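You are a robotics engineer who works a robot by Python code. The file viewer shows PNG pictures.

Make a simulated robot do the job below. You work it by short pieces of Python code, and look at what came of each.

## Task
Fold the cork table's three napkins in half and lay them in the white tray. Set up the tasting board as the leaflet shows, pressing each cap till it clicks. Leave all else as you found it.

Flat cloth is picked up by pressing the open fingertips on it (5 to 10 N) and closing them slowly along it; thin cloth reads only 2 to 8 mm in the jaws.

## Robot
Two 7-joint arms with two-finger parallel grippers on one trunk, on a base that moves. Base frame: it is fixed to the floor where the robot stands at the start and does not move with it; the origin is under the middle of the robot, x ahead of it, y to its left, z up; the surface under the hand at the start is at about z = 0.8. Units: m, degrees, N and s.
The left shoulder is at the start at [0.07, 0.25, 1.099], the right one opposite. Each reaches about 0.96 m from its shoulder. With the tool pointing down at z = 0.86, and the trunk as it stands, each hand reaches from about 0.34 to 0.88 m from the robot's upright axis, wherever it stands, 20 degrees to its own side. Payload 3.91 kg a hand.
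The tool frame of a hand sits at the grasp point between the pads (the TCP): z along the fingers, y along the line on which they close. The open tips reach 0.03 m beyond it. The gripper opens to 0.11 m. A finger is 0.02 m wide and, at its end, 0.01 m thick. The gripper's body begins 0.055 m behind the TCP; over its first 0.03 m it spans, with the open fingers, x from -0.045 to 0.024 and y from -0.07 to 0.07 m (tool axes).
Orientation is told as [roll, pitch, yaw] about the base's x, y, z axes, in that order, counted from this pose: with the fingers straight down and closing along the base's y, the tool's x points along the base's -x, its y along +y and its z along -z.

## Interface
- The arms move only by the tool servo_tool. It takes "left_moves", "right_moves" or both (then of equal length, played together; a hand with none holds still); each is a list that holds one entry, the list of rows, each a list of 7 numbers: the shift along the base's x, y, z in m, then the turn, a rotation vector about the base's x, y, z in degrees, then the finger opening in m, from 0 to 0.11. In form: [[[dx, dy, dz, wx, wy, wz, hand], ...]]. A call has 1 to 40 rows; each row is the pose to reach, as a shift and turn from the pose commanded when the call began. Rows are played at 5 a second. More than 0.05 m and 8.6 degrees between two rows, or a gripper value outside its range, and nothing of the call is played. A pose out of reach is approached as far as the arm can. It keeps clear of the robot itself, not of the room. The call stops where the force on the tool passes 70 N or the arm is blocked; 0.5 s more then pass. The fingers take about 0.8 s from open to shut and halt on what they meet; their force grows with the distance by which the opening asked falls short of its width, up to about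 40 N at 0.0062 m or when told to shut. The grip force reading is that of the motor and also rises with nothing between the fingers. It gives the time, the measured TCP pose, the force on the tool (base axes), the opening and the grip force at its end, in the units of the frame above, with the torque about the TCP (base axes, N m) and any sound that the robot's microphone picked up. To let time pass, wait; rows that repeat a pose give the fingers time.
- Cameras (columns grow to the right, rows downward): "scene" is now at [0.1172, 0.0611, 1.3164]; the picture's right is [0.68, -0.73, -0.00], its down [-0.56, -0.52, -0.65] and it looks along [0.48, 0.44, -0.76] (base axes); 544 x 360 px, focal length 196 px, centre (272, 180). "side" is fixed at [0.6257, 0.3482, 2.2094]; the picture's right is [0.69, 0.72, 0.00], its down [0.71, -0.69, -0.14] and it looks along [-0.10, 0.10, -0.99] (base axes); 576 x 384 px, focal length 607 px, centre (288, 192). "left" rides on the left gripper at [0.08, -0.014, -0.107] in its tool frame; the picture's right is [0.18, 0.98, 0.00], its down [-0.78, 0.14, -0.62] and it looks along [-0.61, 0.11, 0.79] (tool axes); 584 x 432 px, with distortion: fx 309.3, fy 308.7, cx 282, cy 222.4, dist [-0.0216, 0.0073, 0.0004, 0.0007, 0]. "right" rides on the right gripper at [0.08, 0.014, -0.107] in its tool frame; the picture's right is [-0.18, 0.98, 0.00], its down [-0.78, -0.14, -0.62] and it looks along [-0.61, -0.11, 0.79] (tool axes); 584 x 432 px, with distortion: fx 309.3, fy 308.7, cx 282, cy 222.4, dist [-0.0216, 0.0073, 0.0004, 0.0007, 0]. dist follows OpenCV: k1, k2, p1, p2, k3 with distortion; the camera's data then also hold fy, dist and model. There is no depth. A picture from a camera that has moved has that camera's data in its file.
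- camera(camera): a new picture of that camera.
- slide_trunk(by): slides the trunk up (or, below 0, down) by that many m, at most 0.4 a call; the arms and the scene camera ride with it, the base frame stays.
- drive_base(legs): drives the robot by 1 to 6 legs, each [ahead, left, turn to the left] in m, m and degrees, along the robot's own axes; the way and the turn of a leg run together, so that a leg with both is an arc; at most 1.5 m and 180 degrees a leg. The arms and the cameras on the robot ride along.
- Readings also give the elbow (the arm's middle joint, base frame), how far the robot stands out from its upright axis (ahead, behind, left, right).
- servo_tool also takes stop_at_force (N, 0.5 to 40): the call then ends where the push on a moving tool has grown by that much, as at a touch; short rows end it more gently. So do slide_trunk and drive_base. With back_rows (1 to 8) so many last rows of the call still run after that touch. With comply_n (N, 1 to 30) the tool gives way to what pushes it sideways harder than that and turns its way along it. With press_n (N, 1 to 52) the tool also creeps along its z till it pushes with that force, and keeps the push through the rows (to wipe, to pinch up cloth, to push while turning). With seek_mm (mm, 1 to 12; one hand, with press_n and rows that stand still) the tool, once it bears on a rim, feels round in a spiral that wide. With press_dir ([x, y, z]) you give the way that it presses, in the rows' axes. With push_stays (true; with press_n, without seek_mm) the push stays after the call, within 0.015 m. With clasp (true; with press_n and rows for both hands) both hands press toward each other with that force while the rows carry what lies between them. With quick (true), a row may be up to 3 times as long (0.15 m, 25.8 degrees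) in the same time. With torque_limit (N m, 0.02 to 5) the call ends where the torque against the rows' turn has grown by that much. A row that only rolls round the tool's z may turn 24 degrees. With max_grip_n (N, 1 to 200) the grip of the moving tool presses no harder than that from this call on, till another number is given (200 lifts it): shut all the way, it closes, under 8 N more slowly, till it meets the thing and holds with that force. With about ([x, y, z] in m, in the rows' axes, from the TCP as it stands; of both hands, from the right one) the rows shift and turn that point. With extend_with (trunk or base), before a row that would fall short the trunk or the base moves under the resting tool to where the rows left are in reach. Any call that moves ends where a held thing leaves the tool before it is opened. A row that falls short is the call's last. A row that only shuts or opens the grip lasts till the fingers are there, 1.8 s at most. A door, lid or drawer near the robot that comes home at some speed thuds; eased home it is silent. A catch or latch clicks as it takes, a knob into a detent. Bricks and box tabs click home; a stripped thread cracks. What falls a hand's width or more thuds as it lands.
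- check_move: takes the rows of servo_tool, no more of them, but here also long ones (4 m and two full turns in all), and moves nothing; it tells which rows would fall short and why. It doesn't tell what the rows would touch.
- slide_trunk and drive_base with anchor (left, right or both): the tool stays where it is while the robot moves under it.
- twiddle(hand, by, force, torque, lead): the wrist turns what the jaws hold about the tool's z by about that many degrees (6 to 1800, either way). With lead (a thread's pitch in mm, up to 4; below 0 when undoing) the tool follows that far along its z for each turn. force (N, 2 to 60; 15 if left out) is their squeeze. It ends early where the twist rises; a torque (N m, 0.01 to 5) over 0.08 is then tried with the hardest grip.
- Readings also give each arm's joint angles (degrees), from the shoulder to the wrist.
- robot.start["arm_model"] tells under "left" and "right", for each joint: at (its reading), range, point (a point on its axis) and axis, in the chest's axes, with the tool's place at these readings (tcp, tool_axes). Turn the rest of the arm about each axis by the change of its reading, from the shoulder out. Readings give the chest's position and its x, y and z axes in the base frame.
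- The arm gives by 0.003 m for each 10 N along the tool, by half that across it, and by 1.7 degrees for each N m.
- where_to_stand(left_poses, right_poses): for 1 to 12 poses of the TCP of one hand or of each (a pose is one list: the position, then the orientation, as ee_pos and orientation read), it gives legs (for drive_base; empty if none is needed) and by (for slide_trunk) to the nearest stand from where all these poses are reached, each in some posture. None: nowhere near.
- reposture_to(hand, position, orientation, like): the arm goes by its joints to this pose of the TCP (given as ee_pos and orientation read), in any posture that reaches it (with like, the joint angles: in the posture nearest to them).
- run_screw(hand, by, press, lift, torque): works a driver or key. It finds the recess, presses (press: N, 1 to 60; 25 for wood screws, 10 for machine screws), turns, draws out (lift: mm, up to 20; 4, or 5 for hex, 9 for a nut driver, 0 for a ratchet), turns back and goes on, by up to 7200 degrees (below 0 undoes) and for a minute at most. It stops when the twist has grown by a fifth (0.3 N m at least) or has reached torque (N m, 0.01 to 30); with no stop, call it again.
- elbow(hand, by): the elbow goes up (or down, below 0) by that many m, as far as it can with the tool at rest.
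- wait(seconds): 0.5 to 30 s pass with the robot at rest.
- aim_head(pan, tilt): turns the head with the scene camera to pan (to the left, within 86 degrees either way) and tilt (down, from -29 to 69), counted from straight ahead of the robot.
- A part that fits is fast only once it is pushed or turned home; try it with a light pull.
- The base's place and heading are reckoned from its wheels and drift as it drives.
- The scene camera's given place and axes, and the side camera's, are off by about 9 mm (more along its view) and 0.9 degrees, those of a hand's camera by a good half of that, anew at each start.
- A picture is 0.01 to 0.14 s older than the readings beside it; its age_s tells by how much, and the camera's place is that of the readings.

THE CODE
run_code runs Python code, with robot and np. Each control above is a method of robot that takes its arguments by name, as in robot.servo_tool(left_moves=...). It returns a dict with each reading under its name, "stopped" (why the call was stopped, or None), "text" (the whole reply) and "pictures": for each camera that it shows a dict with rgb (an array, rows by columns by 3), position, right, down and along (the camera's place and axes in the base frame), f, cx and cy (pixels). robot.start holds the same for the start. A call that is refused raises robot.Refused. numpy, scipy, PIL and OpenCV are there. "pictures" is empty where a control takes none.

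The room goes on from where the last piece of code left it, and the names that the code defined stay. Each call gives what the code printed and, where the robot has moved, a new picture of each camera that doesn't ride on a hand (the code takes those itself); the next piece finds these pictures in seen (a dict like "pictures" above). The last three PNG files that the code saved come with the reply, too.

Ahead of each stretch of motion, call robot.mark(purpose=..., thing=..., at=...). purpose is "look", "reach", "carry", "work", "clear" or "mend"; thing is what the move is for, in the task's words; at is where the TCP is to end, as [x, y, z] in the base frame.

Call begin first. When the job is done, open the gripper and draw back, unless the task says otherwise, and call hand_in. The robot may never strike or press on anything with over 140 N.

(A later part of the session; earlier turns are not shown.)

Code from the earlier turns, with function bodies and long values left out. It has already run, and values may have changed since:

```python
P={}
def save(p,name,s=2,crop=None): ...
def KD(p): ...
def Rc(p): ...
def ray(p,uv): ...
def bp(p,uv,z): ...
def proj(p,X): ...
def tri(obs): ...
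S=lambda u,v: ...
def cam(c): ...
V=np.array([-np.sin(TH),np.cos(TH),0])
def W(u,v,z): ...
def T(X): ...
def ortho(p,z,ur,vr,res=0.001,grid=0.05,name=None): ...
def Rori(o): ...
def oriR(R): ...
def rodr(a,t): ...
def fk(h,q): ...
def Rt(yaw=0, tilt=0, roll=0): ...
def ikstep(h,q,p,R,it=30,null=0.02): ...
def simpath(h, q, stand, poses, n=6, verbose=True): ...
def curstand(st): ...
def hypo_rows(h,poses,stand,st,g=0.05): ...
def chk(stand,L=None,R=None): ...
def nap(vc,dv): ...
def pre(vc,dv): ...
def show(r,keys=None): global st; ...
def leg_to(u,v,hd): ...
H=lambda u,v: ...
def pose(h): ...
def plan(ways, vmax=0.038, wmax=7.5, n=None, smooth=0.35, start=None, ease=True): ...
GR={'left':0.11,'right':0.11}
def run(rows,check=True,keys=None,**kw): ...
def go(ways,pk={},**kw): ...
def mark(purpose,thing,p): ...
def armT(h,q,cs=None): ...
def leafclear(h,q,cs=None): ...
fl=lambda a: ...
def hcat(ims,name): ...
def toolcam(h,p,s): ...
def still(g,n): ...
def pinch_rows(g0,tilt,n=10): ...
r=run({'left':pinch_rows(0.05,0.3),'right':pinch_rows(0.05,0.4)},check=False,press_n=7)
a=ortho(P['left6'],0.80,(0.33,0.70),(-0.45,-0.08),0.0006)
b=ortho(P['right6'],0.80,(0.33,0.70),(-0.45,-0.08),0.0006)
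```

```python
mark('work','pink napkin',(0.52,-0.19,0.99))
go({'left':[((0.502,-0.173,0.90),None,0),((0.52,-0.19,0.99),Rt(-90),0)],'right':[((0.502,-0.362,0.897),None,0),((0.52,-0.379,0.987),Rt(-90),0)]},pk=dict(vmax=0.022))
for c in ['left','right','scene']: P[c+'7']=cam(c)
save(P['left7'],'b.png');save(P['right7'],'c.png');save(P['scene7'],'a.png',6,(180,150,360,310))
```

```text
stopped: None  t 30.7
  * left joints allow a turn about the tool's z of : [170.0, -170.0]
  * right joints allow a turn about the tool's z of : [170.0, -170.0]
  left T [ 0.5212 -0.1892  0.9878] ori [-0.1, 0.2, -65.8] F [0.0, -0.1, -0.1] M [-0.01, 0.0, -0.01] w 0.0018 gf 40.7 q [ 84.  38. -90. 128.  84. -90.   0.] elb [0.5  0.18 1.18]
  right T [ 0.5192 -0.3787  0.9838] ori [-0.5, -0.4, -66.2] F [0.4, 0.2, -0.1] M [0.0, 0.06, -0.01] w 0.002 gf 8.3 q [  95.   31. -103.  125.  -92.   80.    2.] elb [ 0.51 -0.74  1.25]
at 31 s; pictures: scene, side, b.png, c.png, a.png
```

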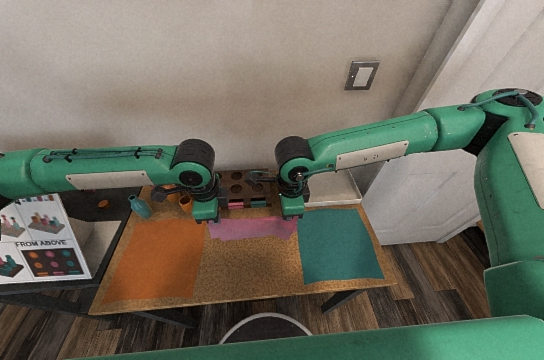

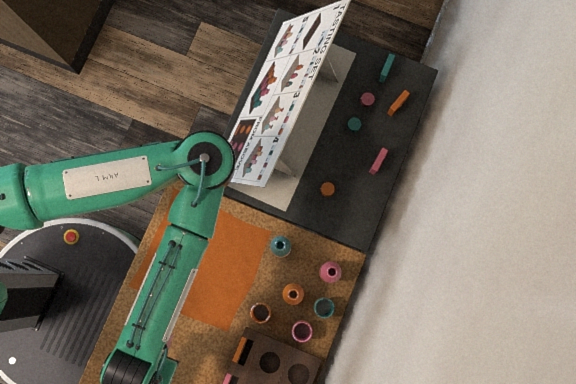

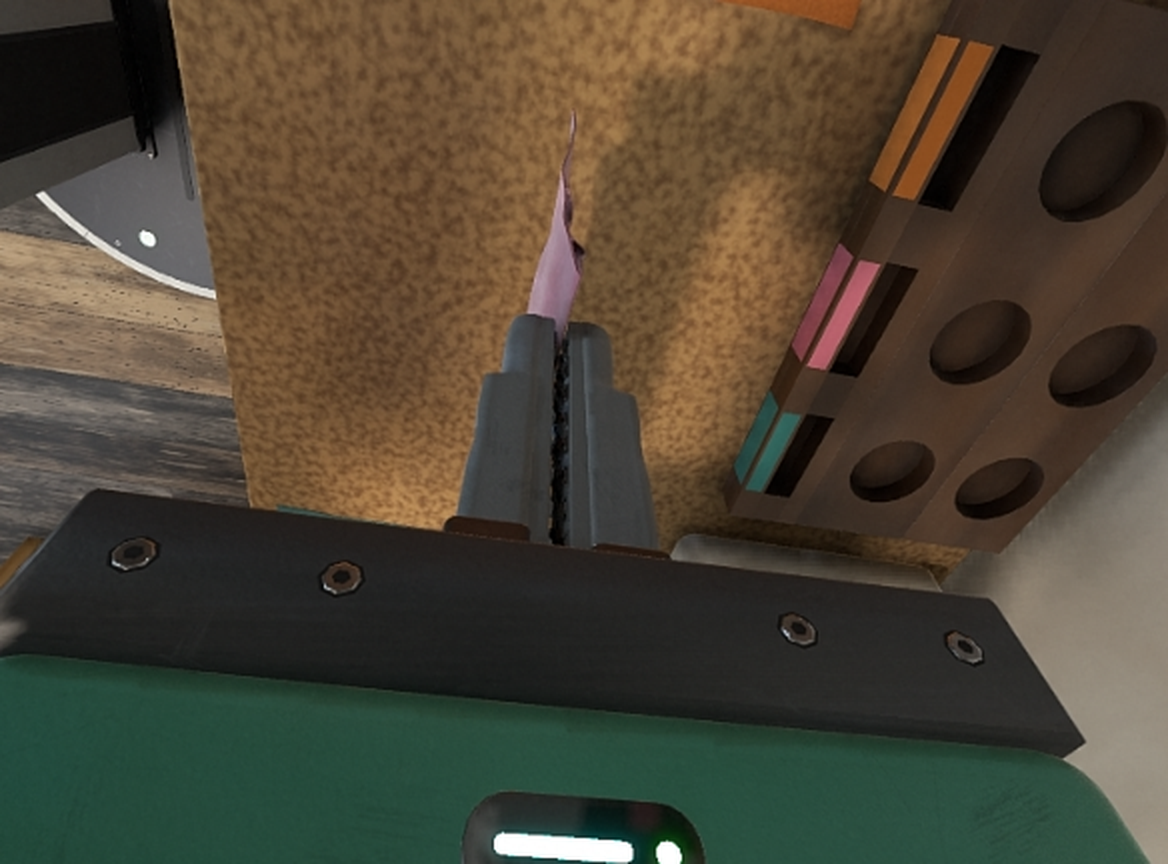

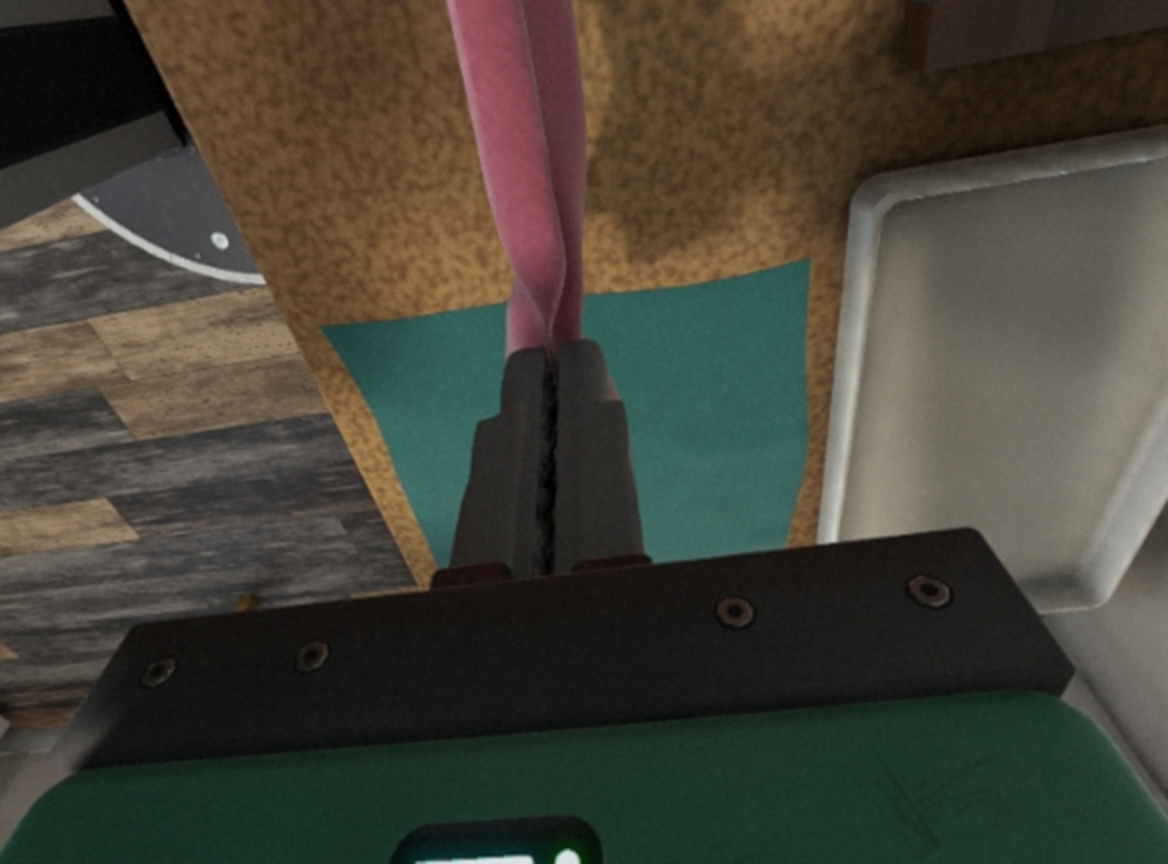

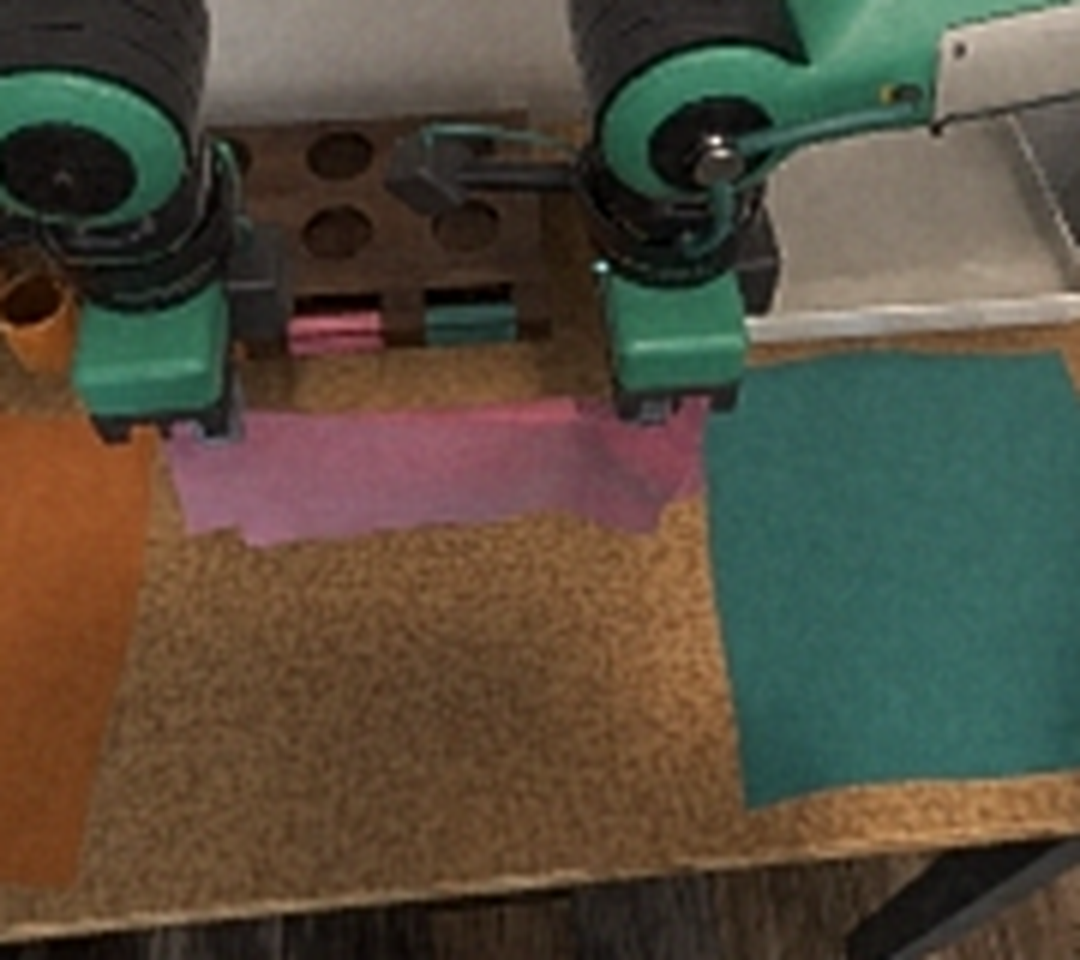

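```python
def bpu(p,uv,u):
    o,d=ray(p,uv);o=T(o);d=T(d);return o+d*(u-o[0])/d[0]
for x in [(188,533),(250,548),(655,533),(698,490),(165,430),(705,400),(540,513)]:
    print(x,bpu(P['scene7'],(180+x[0]/6-0.5,150+x[1]/6-0.5),0.52))
print('left corner',tri([(P['left7'],H(574,112)),(P['scene7'],(180+188/6-.5,150+533/6-.5))]))
a=ortho(P['right3'],0.83,(0.6,0.92),(-0.76,-0.34),0.0006);b=ortho(P['right7'],0.83,(0.6,0.92),(-0.76,-0.34),0.0006);hcat([a,b],'a.png')
a=ortho(P['right3'],0.803,(0.6,0.92),(-0.76,-0.34),0.0006);b=ortho(P['right7'],0.803,(0.6,0.92),(-0.76,-0.34),0.0006);hcat([a,b],'b.png')
```

```text
(188, 533) [ 0.52   -0.1425  0.8506]
(250, 548) [ 0.52   -0.1696  0.8255]
(655, 533) [ 0.52   -0.3928  0.7927]
(698, 490) [ 0.52   -0.4131  0.8424]
(165, 430) [ 0.52   -0.1568  0.9565]
(705, 400) [ 0.52   -0.4075  0.9384]
(540, 513) [ 0.52   -0.3269  0.8333]
left corner (array([0.5309, 0.0769, 0.8598]), [0.0009, 0.0009])
at 31 s; pictures: a.png, b.png
```

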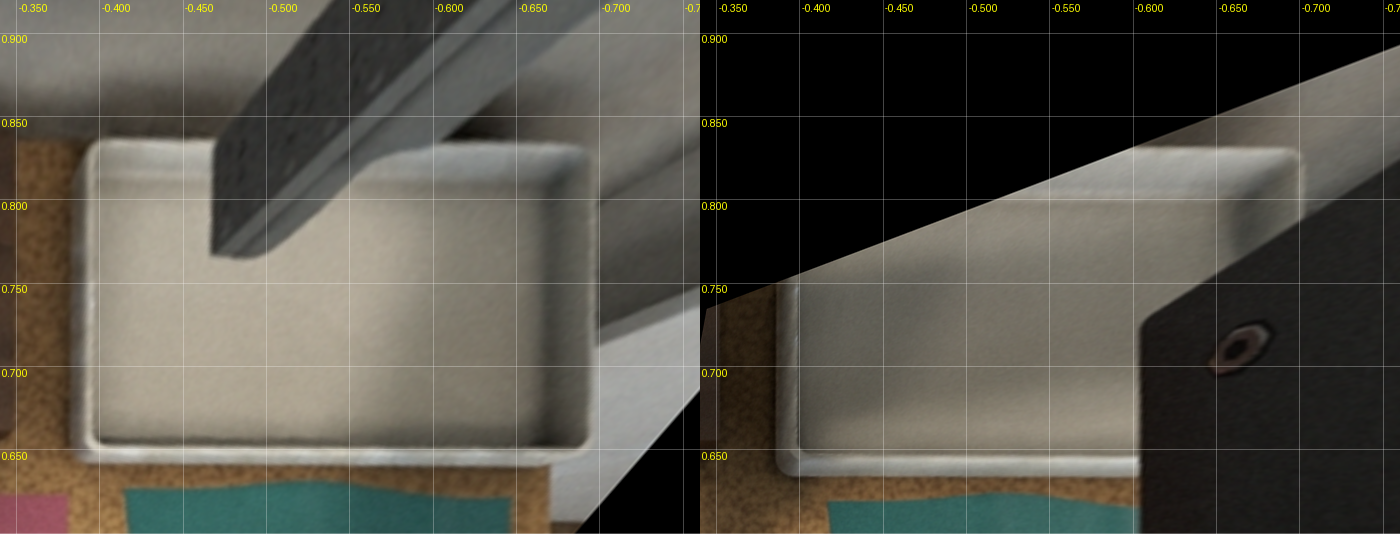

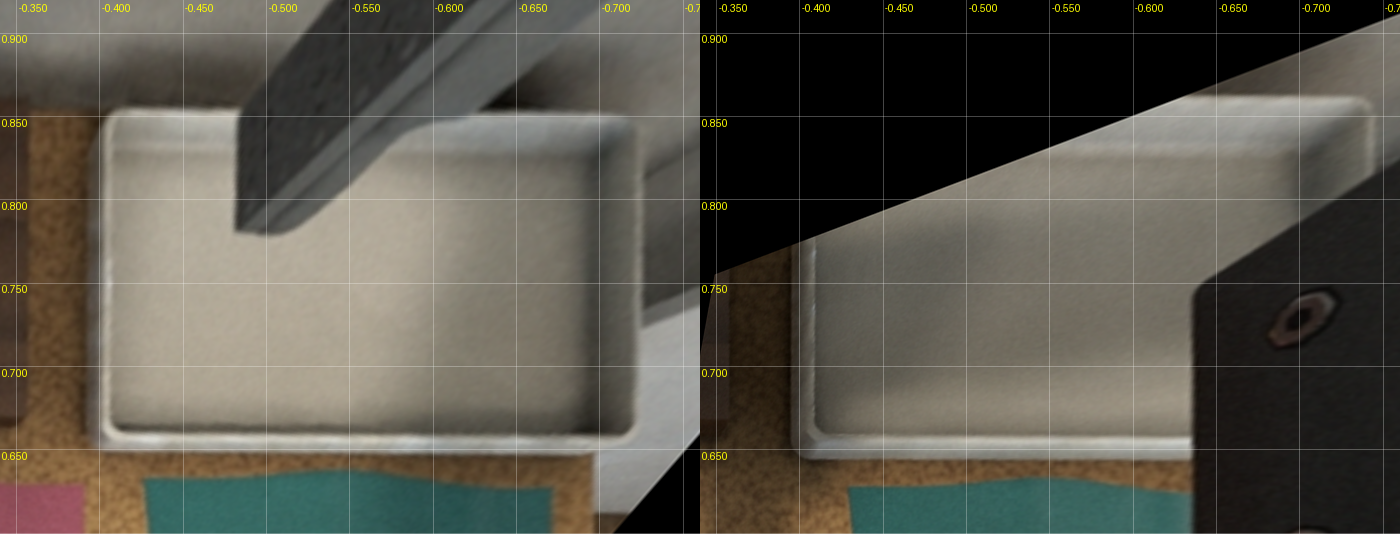

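```python
def tip2tcp(p,R): return np.array(p)-0.03*R[:,2]
def both(pl,half,g=None):
    # pl: list of (u, vmid, ztip, tilt[, g])
    o={'left':[],'right':[]}
    for w in pl:
        R=Rt(-90,w[3]);gg=w[4] if len(w)>4 else g
        o['left'].append((tip2tcp((w[0],w[1]+half,w[2]+0.0015),R),R,gg));o['right'].append((tip2tcp((w[0],w[1]-half,w[2]-0.0015),R),R,gg))
    return o
mark('carry','pink napkin',tip2tcp((0.69,-0.549+0.095,0.813),Rt(-90,30)))
go(both([(0.70,-0.51,0.968,18),(0.812,-0.549,0.945,30)],0.095,0),pk=dict(vmax=0.03))
for c in ['left','right','scene']: P[c+'8']=cam(c)
save(P['left8'],'b.png');save(P['right8'],'c.png');save(P['scene8'],'a.png',6,(230,100,410,260))
```

```text
stopped: None  t 35.4
  * left joints allow a turn about the tool's z of : [160.0, -210.0]
  * right joints allow a turn about the tool's z of : [220.0, -140.0]
  left T [ 0.7964 -0.4548  0.9723] ori [30.3, 0.2, -65.9] F [1.5, -0.6, 1.8] M [-0.06, 0.29, 0.04] w 0.0018 gf 40.2 q [ 86.  -5. -97.  66.  59. -75. -12.] elb [ 0.57 -0.11  1.19]
  right T [ 0.7966 -0.6444  0.9688] ori [30.0, 0.1, -66.0] F [-0.2, 0.6, 0.4] M [-0.03, 0.05, -0.01] w 0.002 gf 8.1 q [  92.   54. -105.   95. -113.   55.  -40.] elb [ 0.41 -0.86  1.22]
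at 36 s; pictures: scene, side, b.png, c.png, a.png
```

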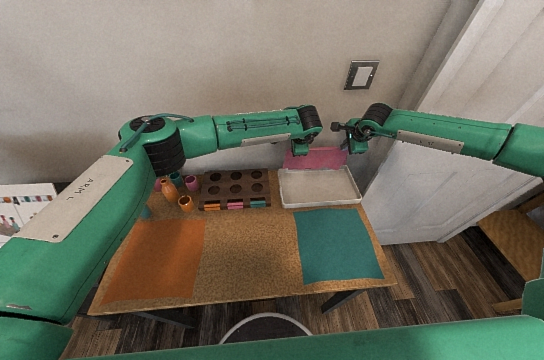

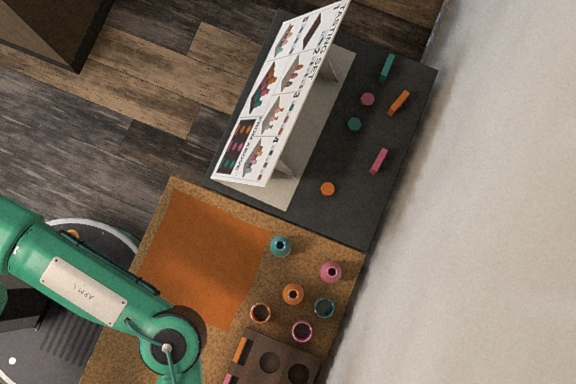

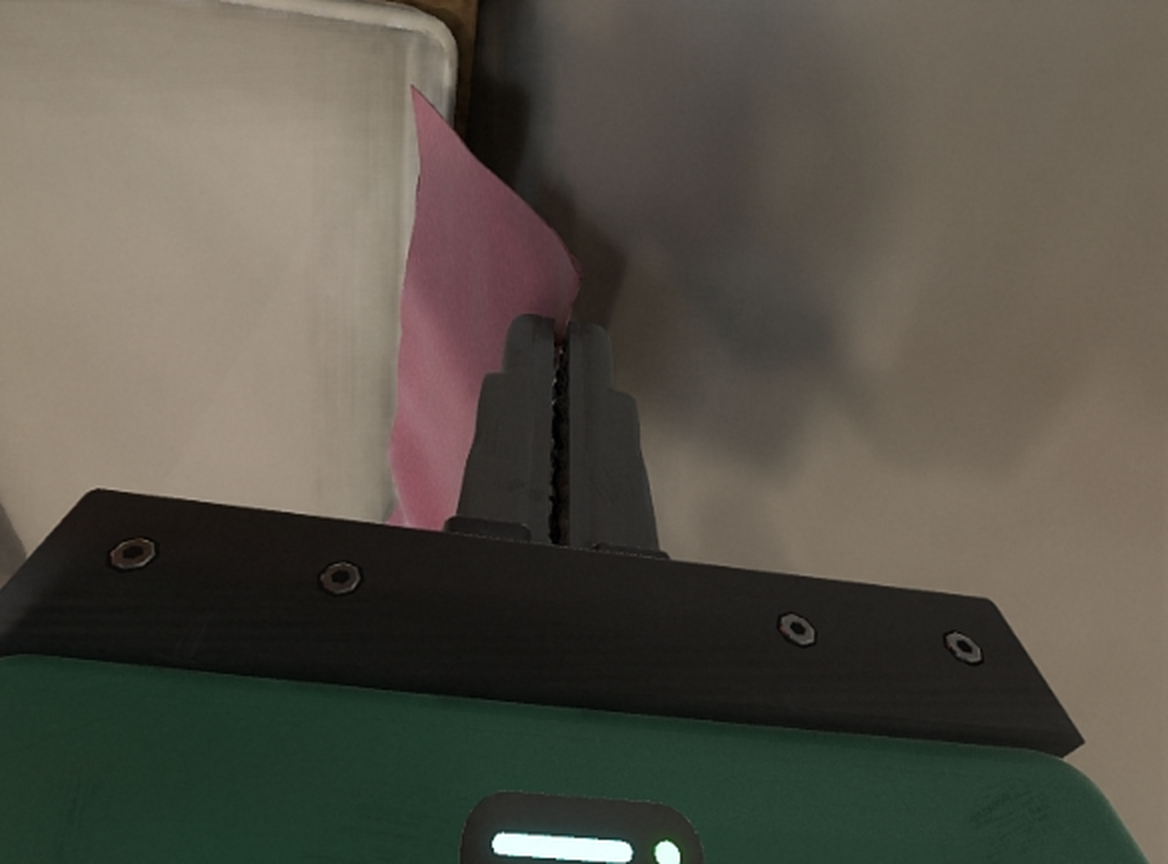

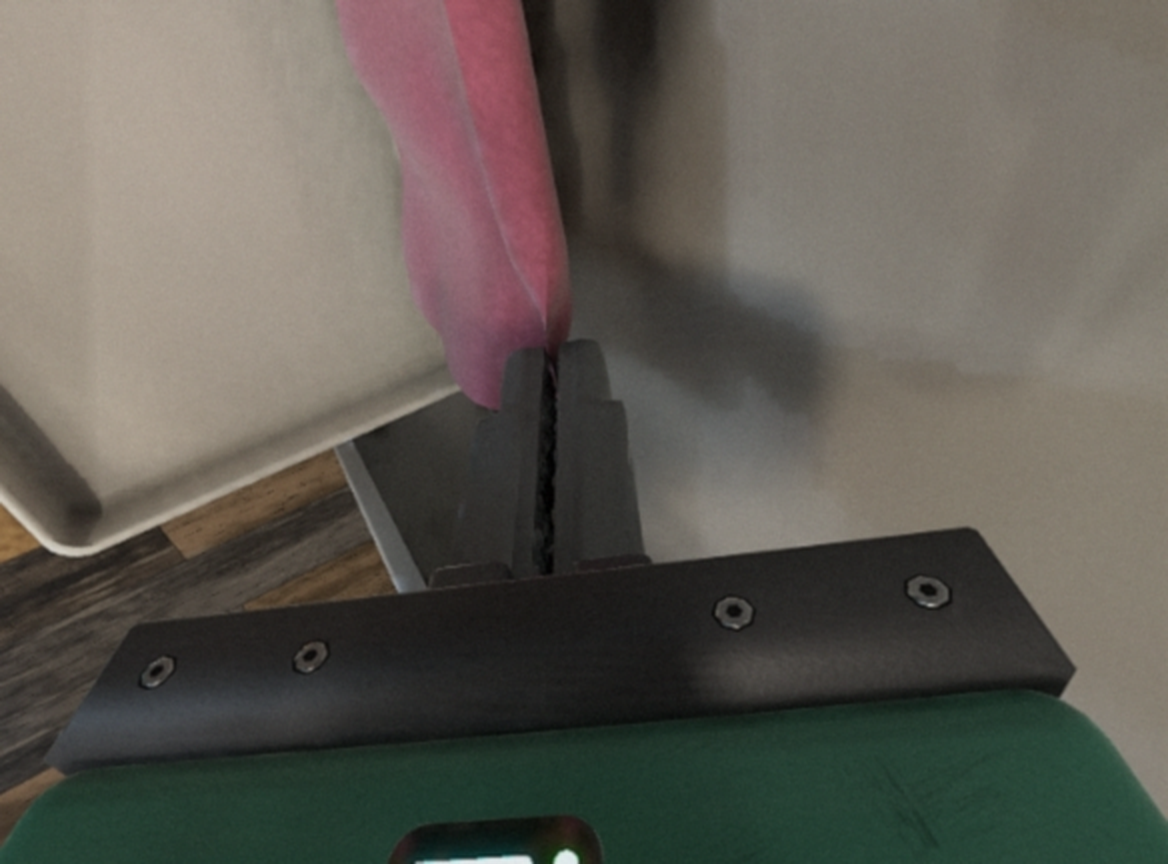

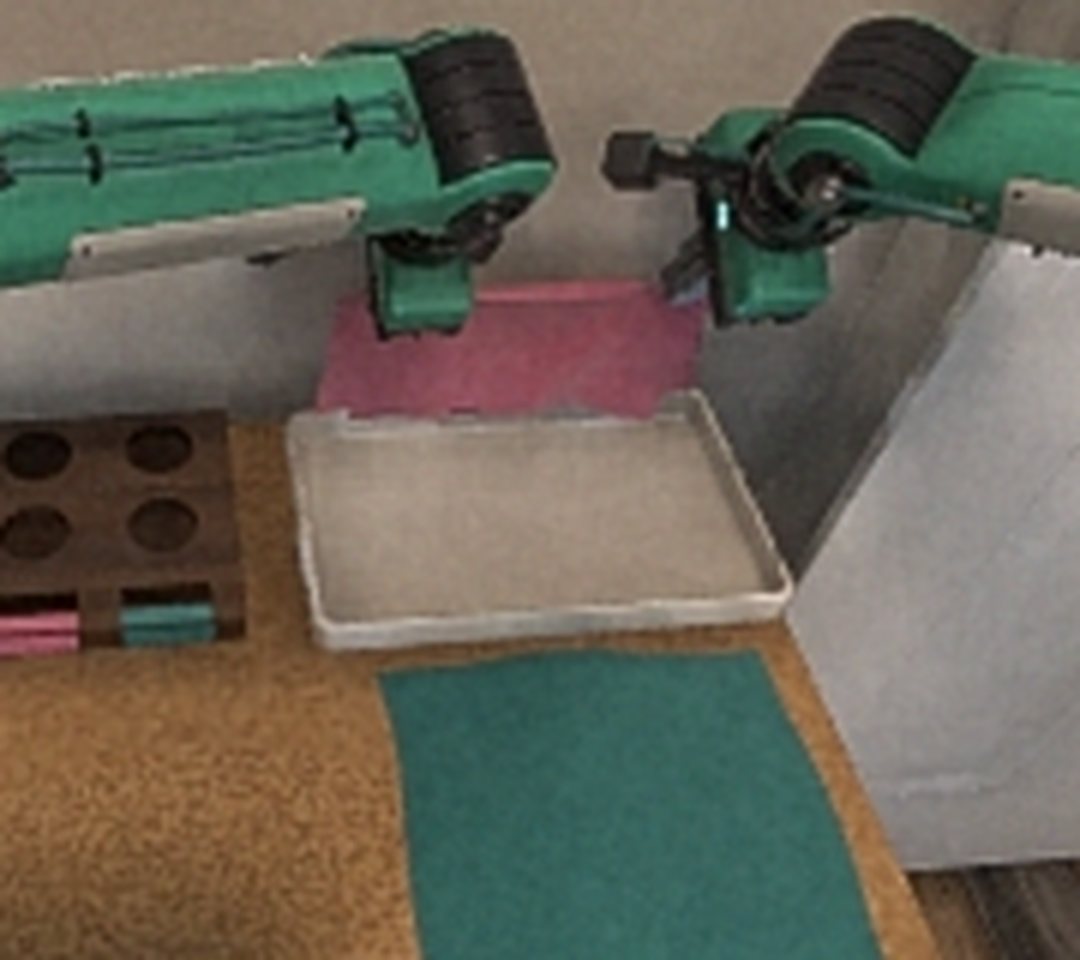

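```python
go(both([(0.80,-0.549,0.925,30),(0.735,-0.549,0.855,32),(0.688,-0.549,0.816,34)],0.095,0),pk=dict(vmax=0.014))
for c in ['left','right','scene']: P[c+'9']=cam(c)
save(P['left9'],'b.png');save(P['right9'],'c.png');save(P['scene9'],'a.png',6,(230,100,410,260))
```

```text
stopped: None  t 39.9
  * left joints allow a turn about the tool's z of : [200.0, -200.0]
  * right joints allow a turn about the tool's z of : [260.0, -180.0]
  left T [ 0.6713 -0.4534  0.8427] ori [33.8, -0.3, -66.2] F [2.0, -0.7, 2.0] M [-0.06, 0.37, 0.06] w 0.0018 gf 39.7 q [  76.   -4. -107.   83.   42.  -77.   11.] elb [ 0.55 -0.1   1.11]
  right T [ 0.6713 -0.6437  0.8396] ori [33.7, 0.4, -65.8] F [-0.3, 0.5, 0.3] M [-0.02, 0.02, -0.01] w 0.002 gf 7.8 q [  77.   63. -109.  112. -145.   48.  -16.] elb [ 0.35 -0.9   1.17]
at 40 s; pictures: scene, side, b.png, c.png, a.png
```

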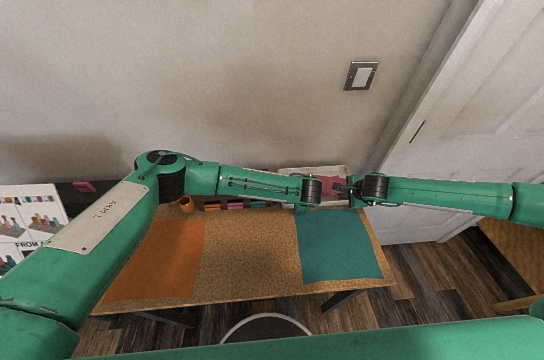

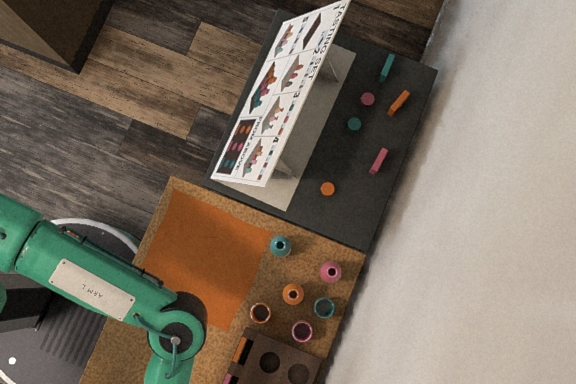

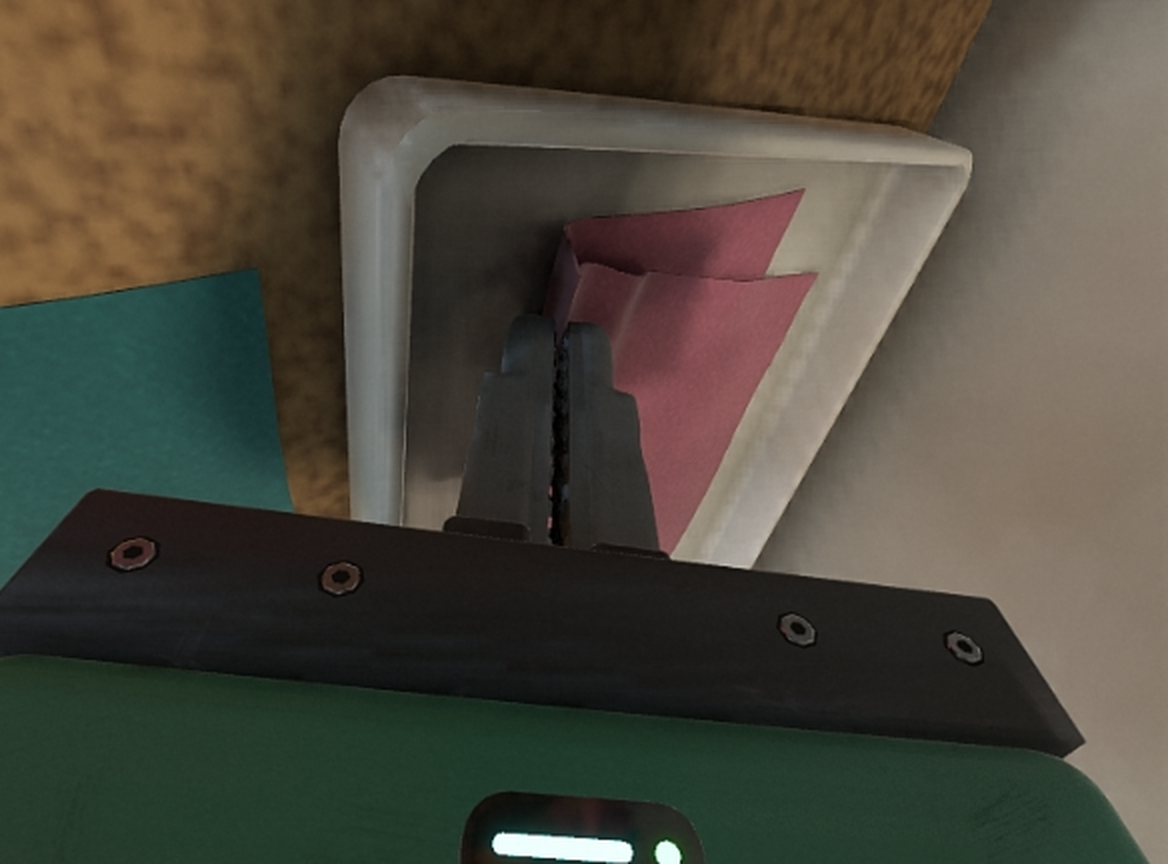

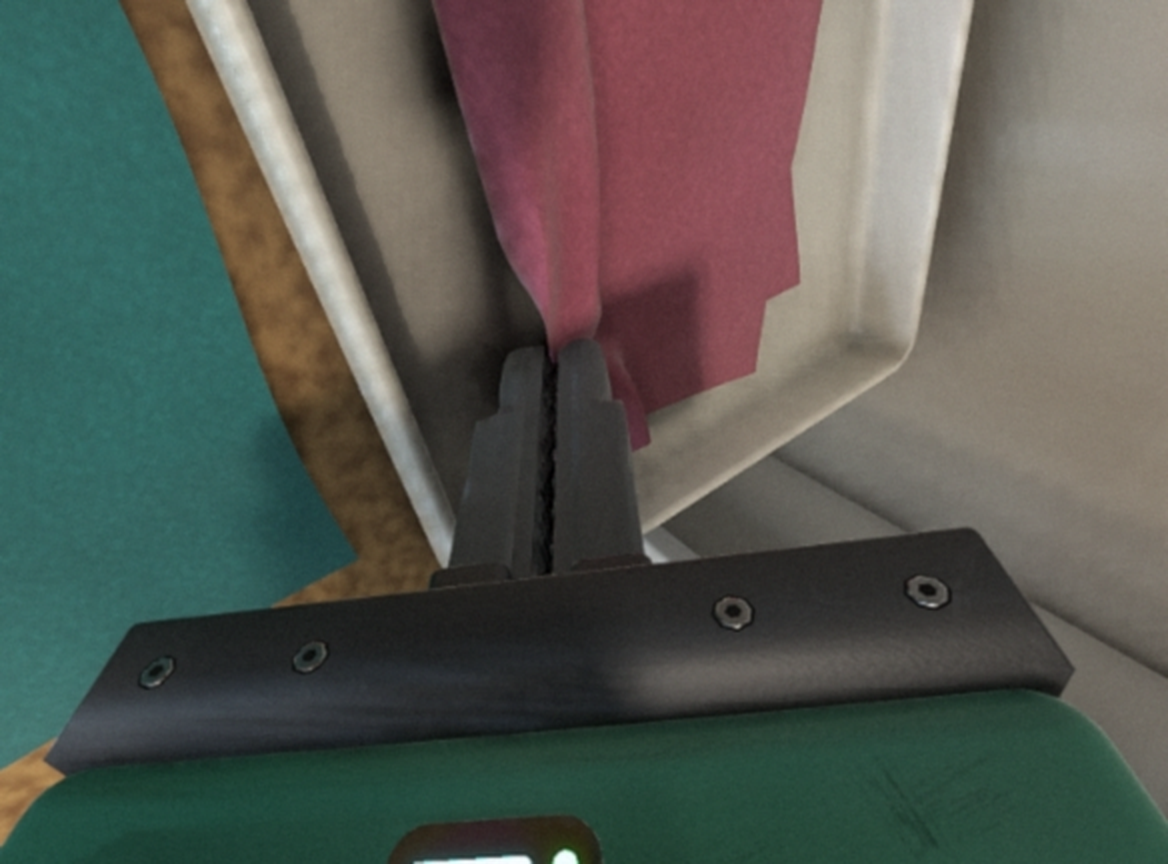

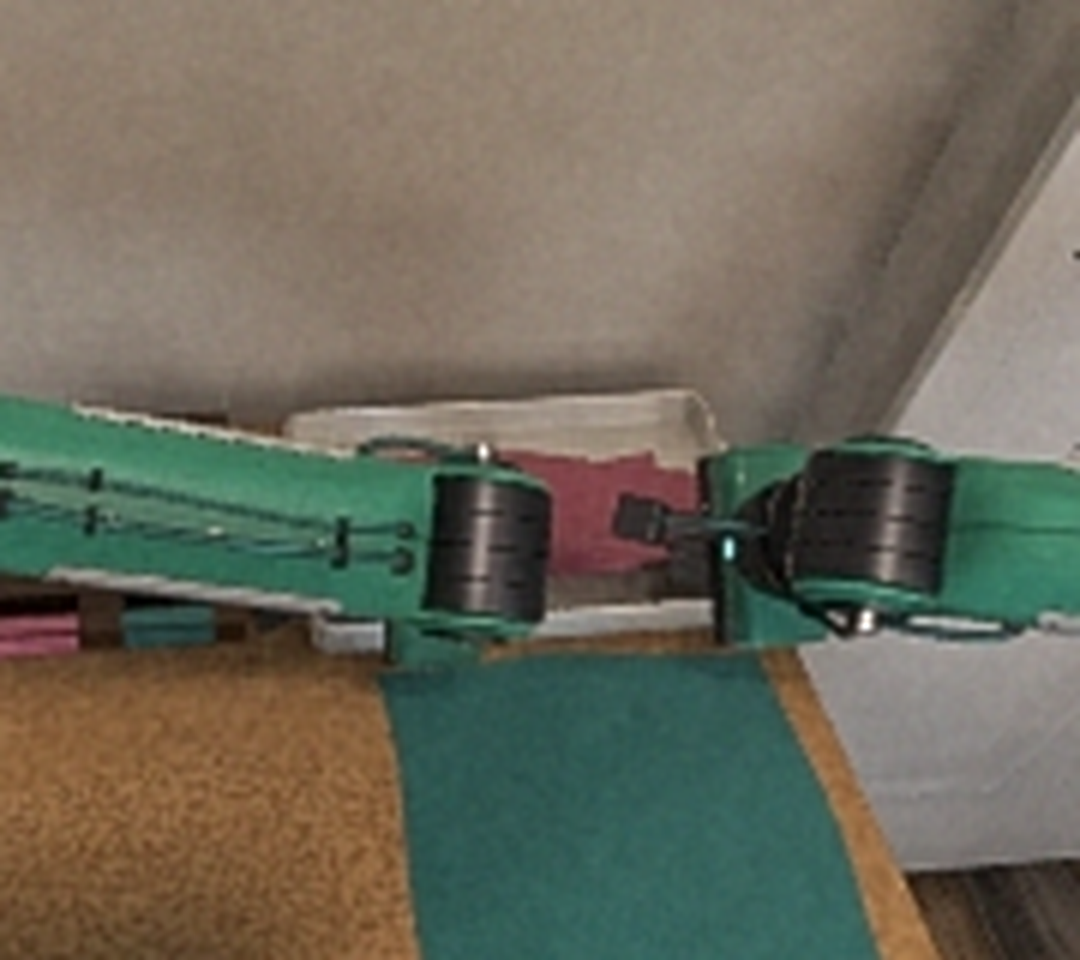

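```python
def chain(*parts):
    # concatenate row lists that were planned from the same start pose
    return {h:sum([p[h] for p in parts],[]) for h in parts[0]}
mark('clear','pink napkin',(0.62,-0.454,0.92))
GR['left']=GR['right']=0.018
a={'left':still(0.018,1),'right':still(0.018,1)}
b=plan(both([(0.675,-0.549,0.845,34,0.02),(0.62,-0.549,0.90,22,0.03)],0.095),vmax=0.025)
run(chain(a,b))
for c in ['left','right','scene']: P[c+'10']=cam(c)
a=ortho(P['left10'],0.806,(0.62,0.87),(-0.73,-0.37),0.0005);b=ortho(P['right10'],0.806,(0.62,0.87),(-0.73,-0.37),0.0005);hcat([a,b],'a.png')
save(P['left10'],'b.png');save(P['right10'],'c.png')
```

```text
stopped: None  t 42.0
  * left joints allow a turn about the tool's z of : [190.0, -200.0]
  * right joints allow a turn about the tool's z of : [200.0, -150.0]
  left T [ 0.6096 -0.4542  0.9285] ori [22.0, 0.2, -66.2] F [1.2, -0.4, 1.0] M [0.02, 0.2, 0.03] w 0.0288 gf 0.1 q [ 81.  -2. -98.  94.  58. -87.   9.] elb [ 0.56 -0.09  1.15]
  right T [ 0.6083 -0.6439  0.9268] ori [22.1, -0.1, -66.1] F [0.3, 0.1, 0.5] M [-0.03, 0.06, -0.01] w 0.0288 gf 0.0 q [  88.   70. -107.  124. -122.   63.  -28.] elb [ 0.31 -0.92  1.21]
at 42 s; pictures: scene, side, a.png, b.png, c.png
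```

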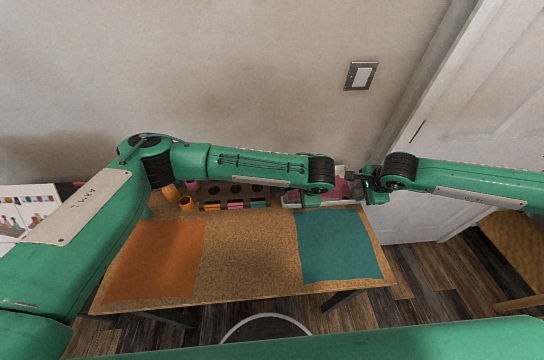

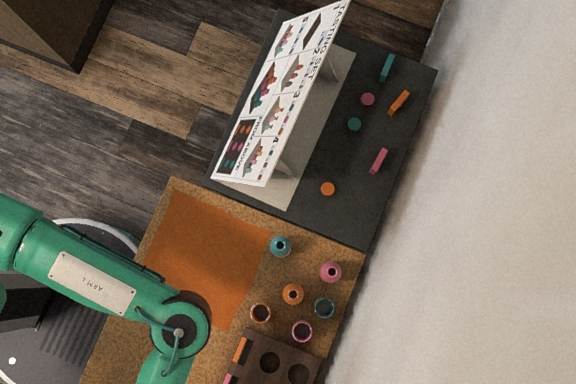

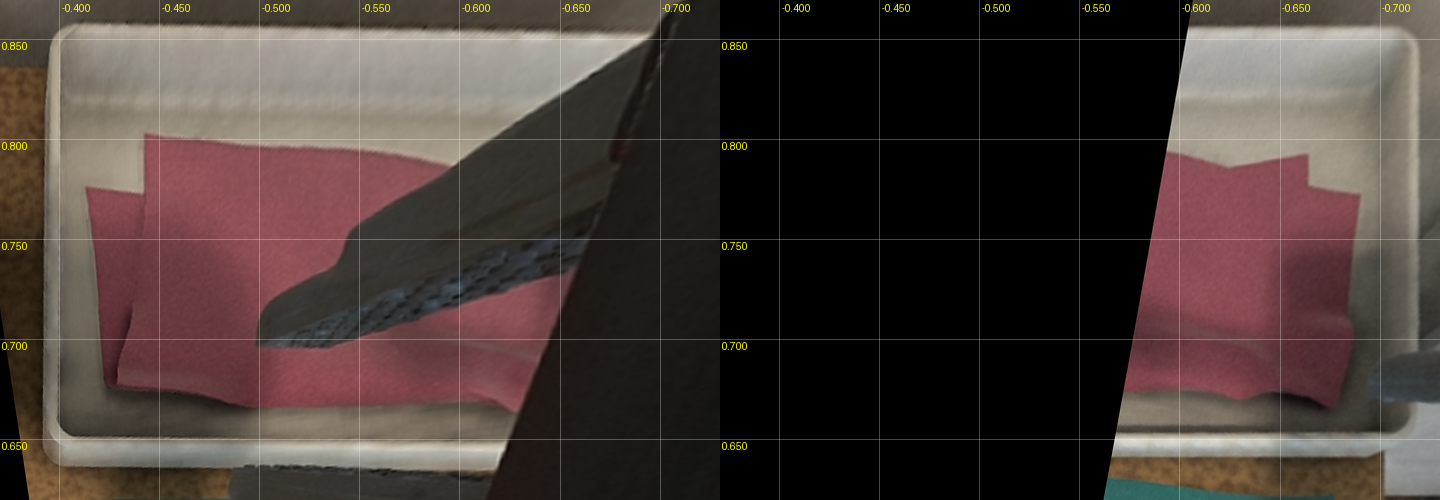

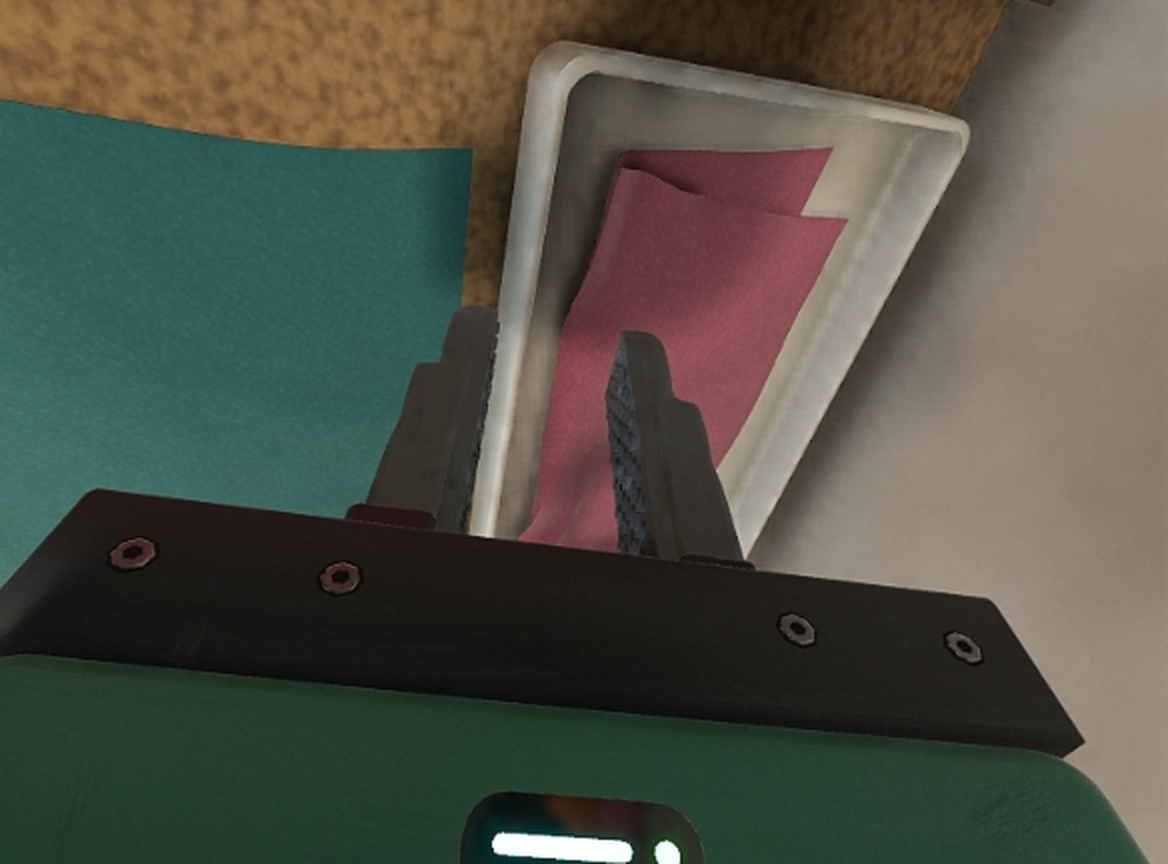

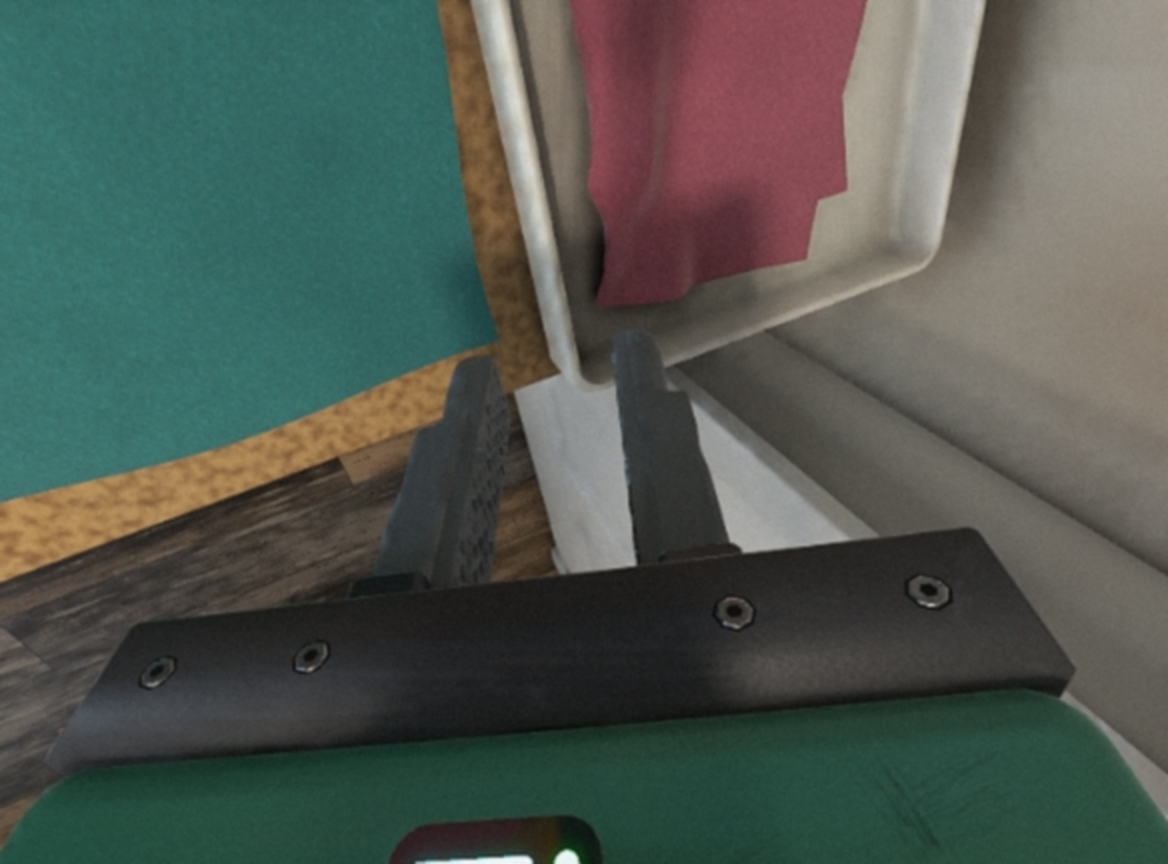

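```python
mark('mend','pink napkin',(0.79,-0.475,0.836))
go({'left':[((0.51,-0.44,0.94),Rt(-90),0.035),((0.497,-0.43,0.94),Rt(-90),0.035)],
    'right':[((0.70,-0.62,0.925),Rt(-55,10),0.03),((0.785,-0.478,0.885),Rt(0),0.03)]})
for c in ['left','right','scene']: P[c+'11']=cam(c)
a=ortho(P['right11'],0.806,(0.66,0.87),(-0.68,-0.37),0.0003,0.025,name='a.png')
save(P['left11'],'b.png');save(P['right11'],'c.png')
```

```text
stopped: None  t 45.3
  * left joints allow a turn about the tool's z of : [180.0, -170.0]
  * right joints allow a turn about the tool's z of : [310.0, -30.0]
  left T [ 0.4965 -0.43    0.9406] ori [0.0, 0.2, -65.9] F [0.0, 0.1, 0.1] M [-0.02, -0.01, 0.0] w 0.0348 gf 0.1 q [ 77.   1. -91. 104.  76. -92.  14.] elb [ 0.56 -0.07  1.12]
  right T [ 0.7851 -0.4775  0.8845] ori [0.3, -0.1, 24.2] F [0.2, -0.3, 0.1] M [0.03, 0.03, 0.01] w 0.0288 gf 0.1 q [  87.   27. -107.   74.  -88.   72. -134.] elb [ 0.52 -0.72  1.19]
at 45 s; pictures: scene, side, a.png, b.png, c.png
```

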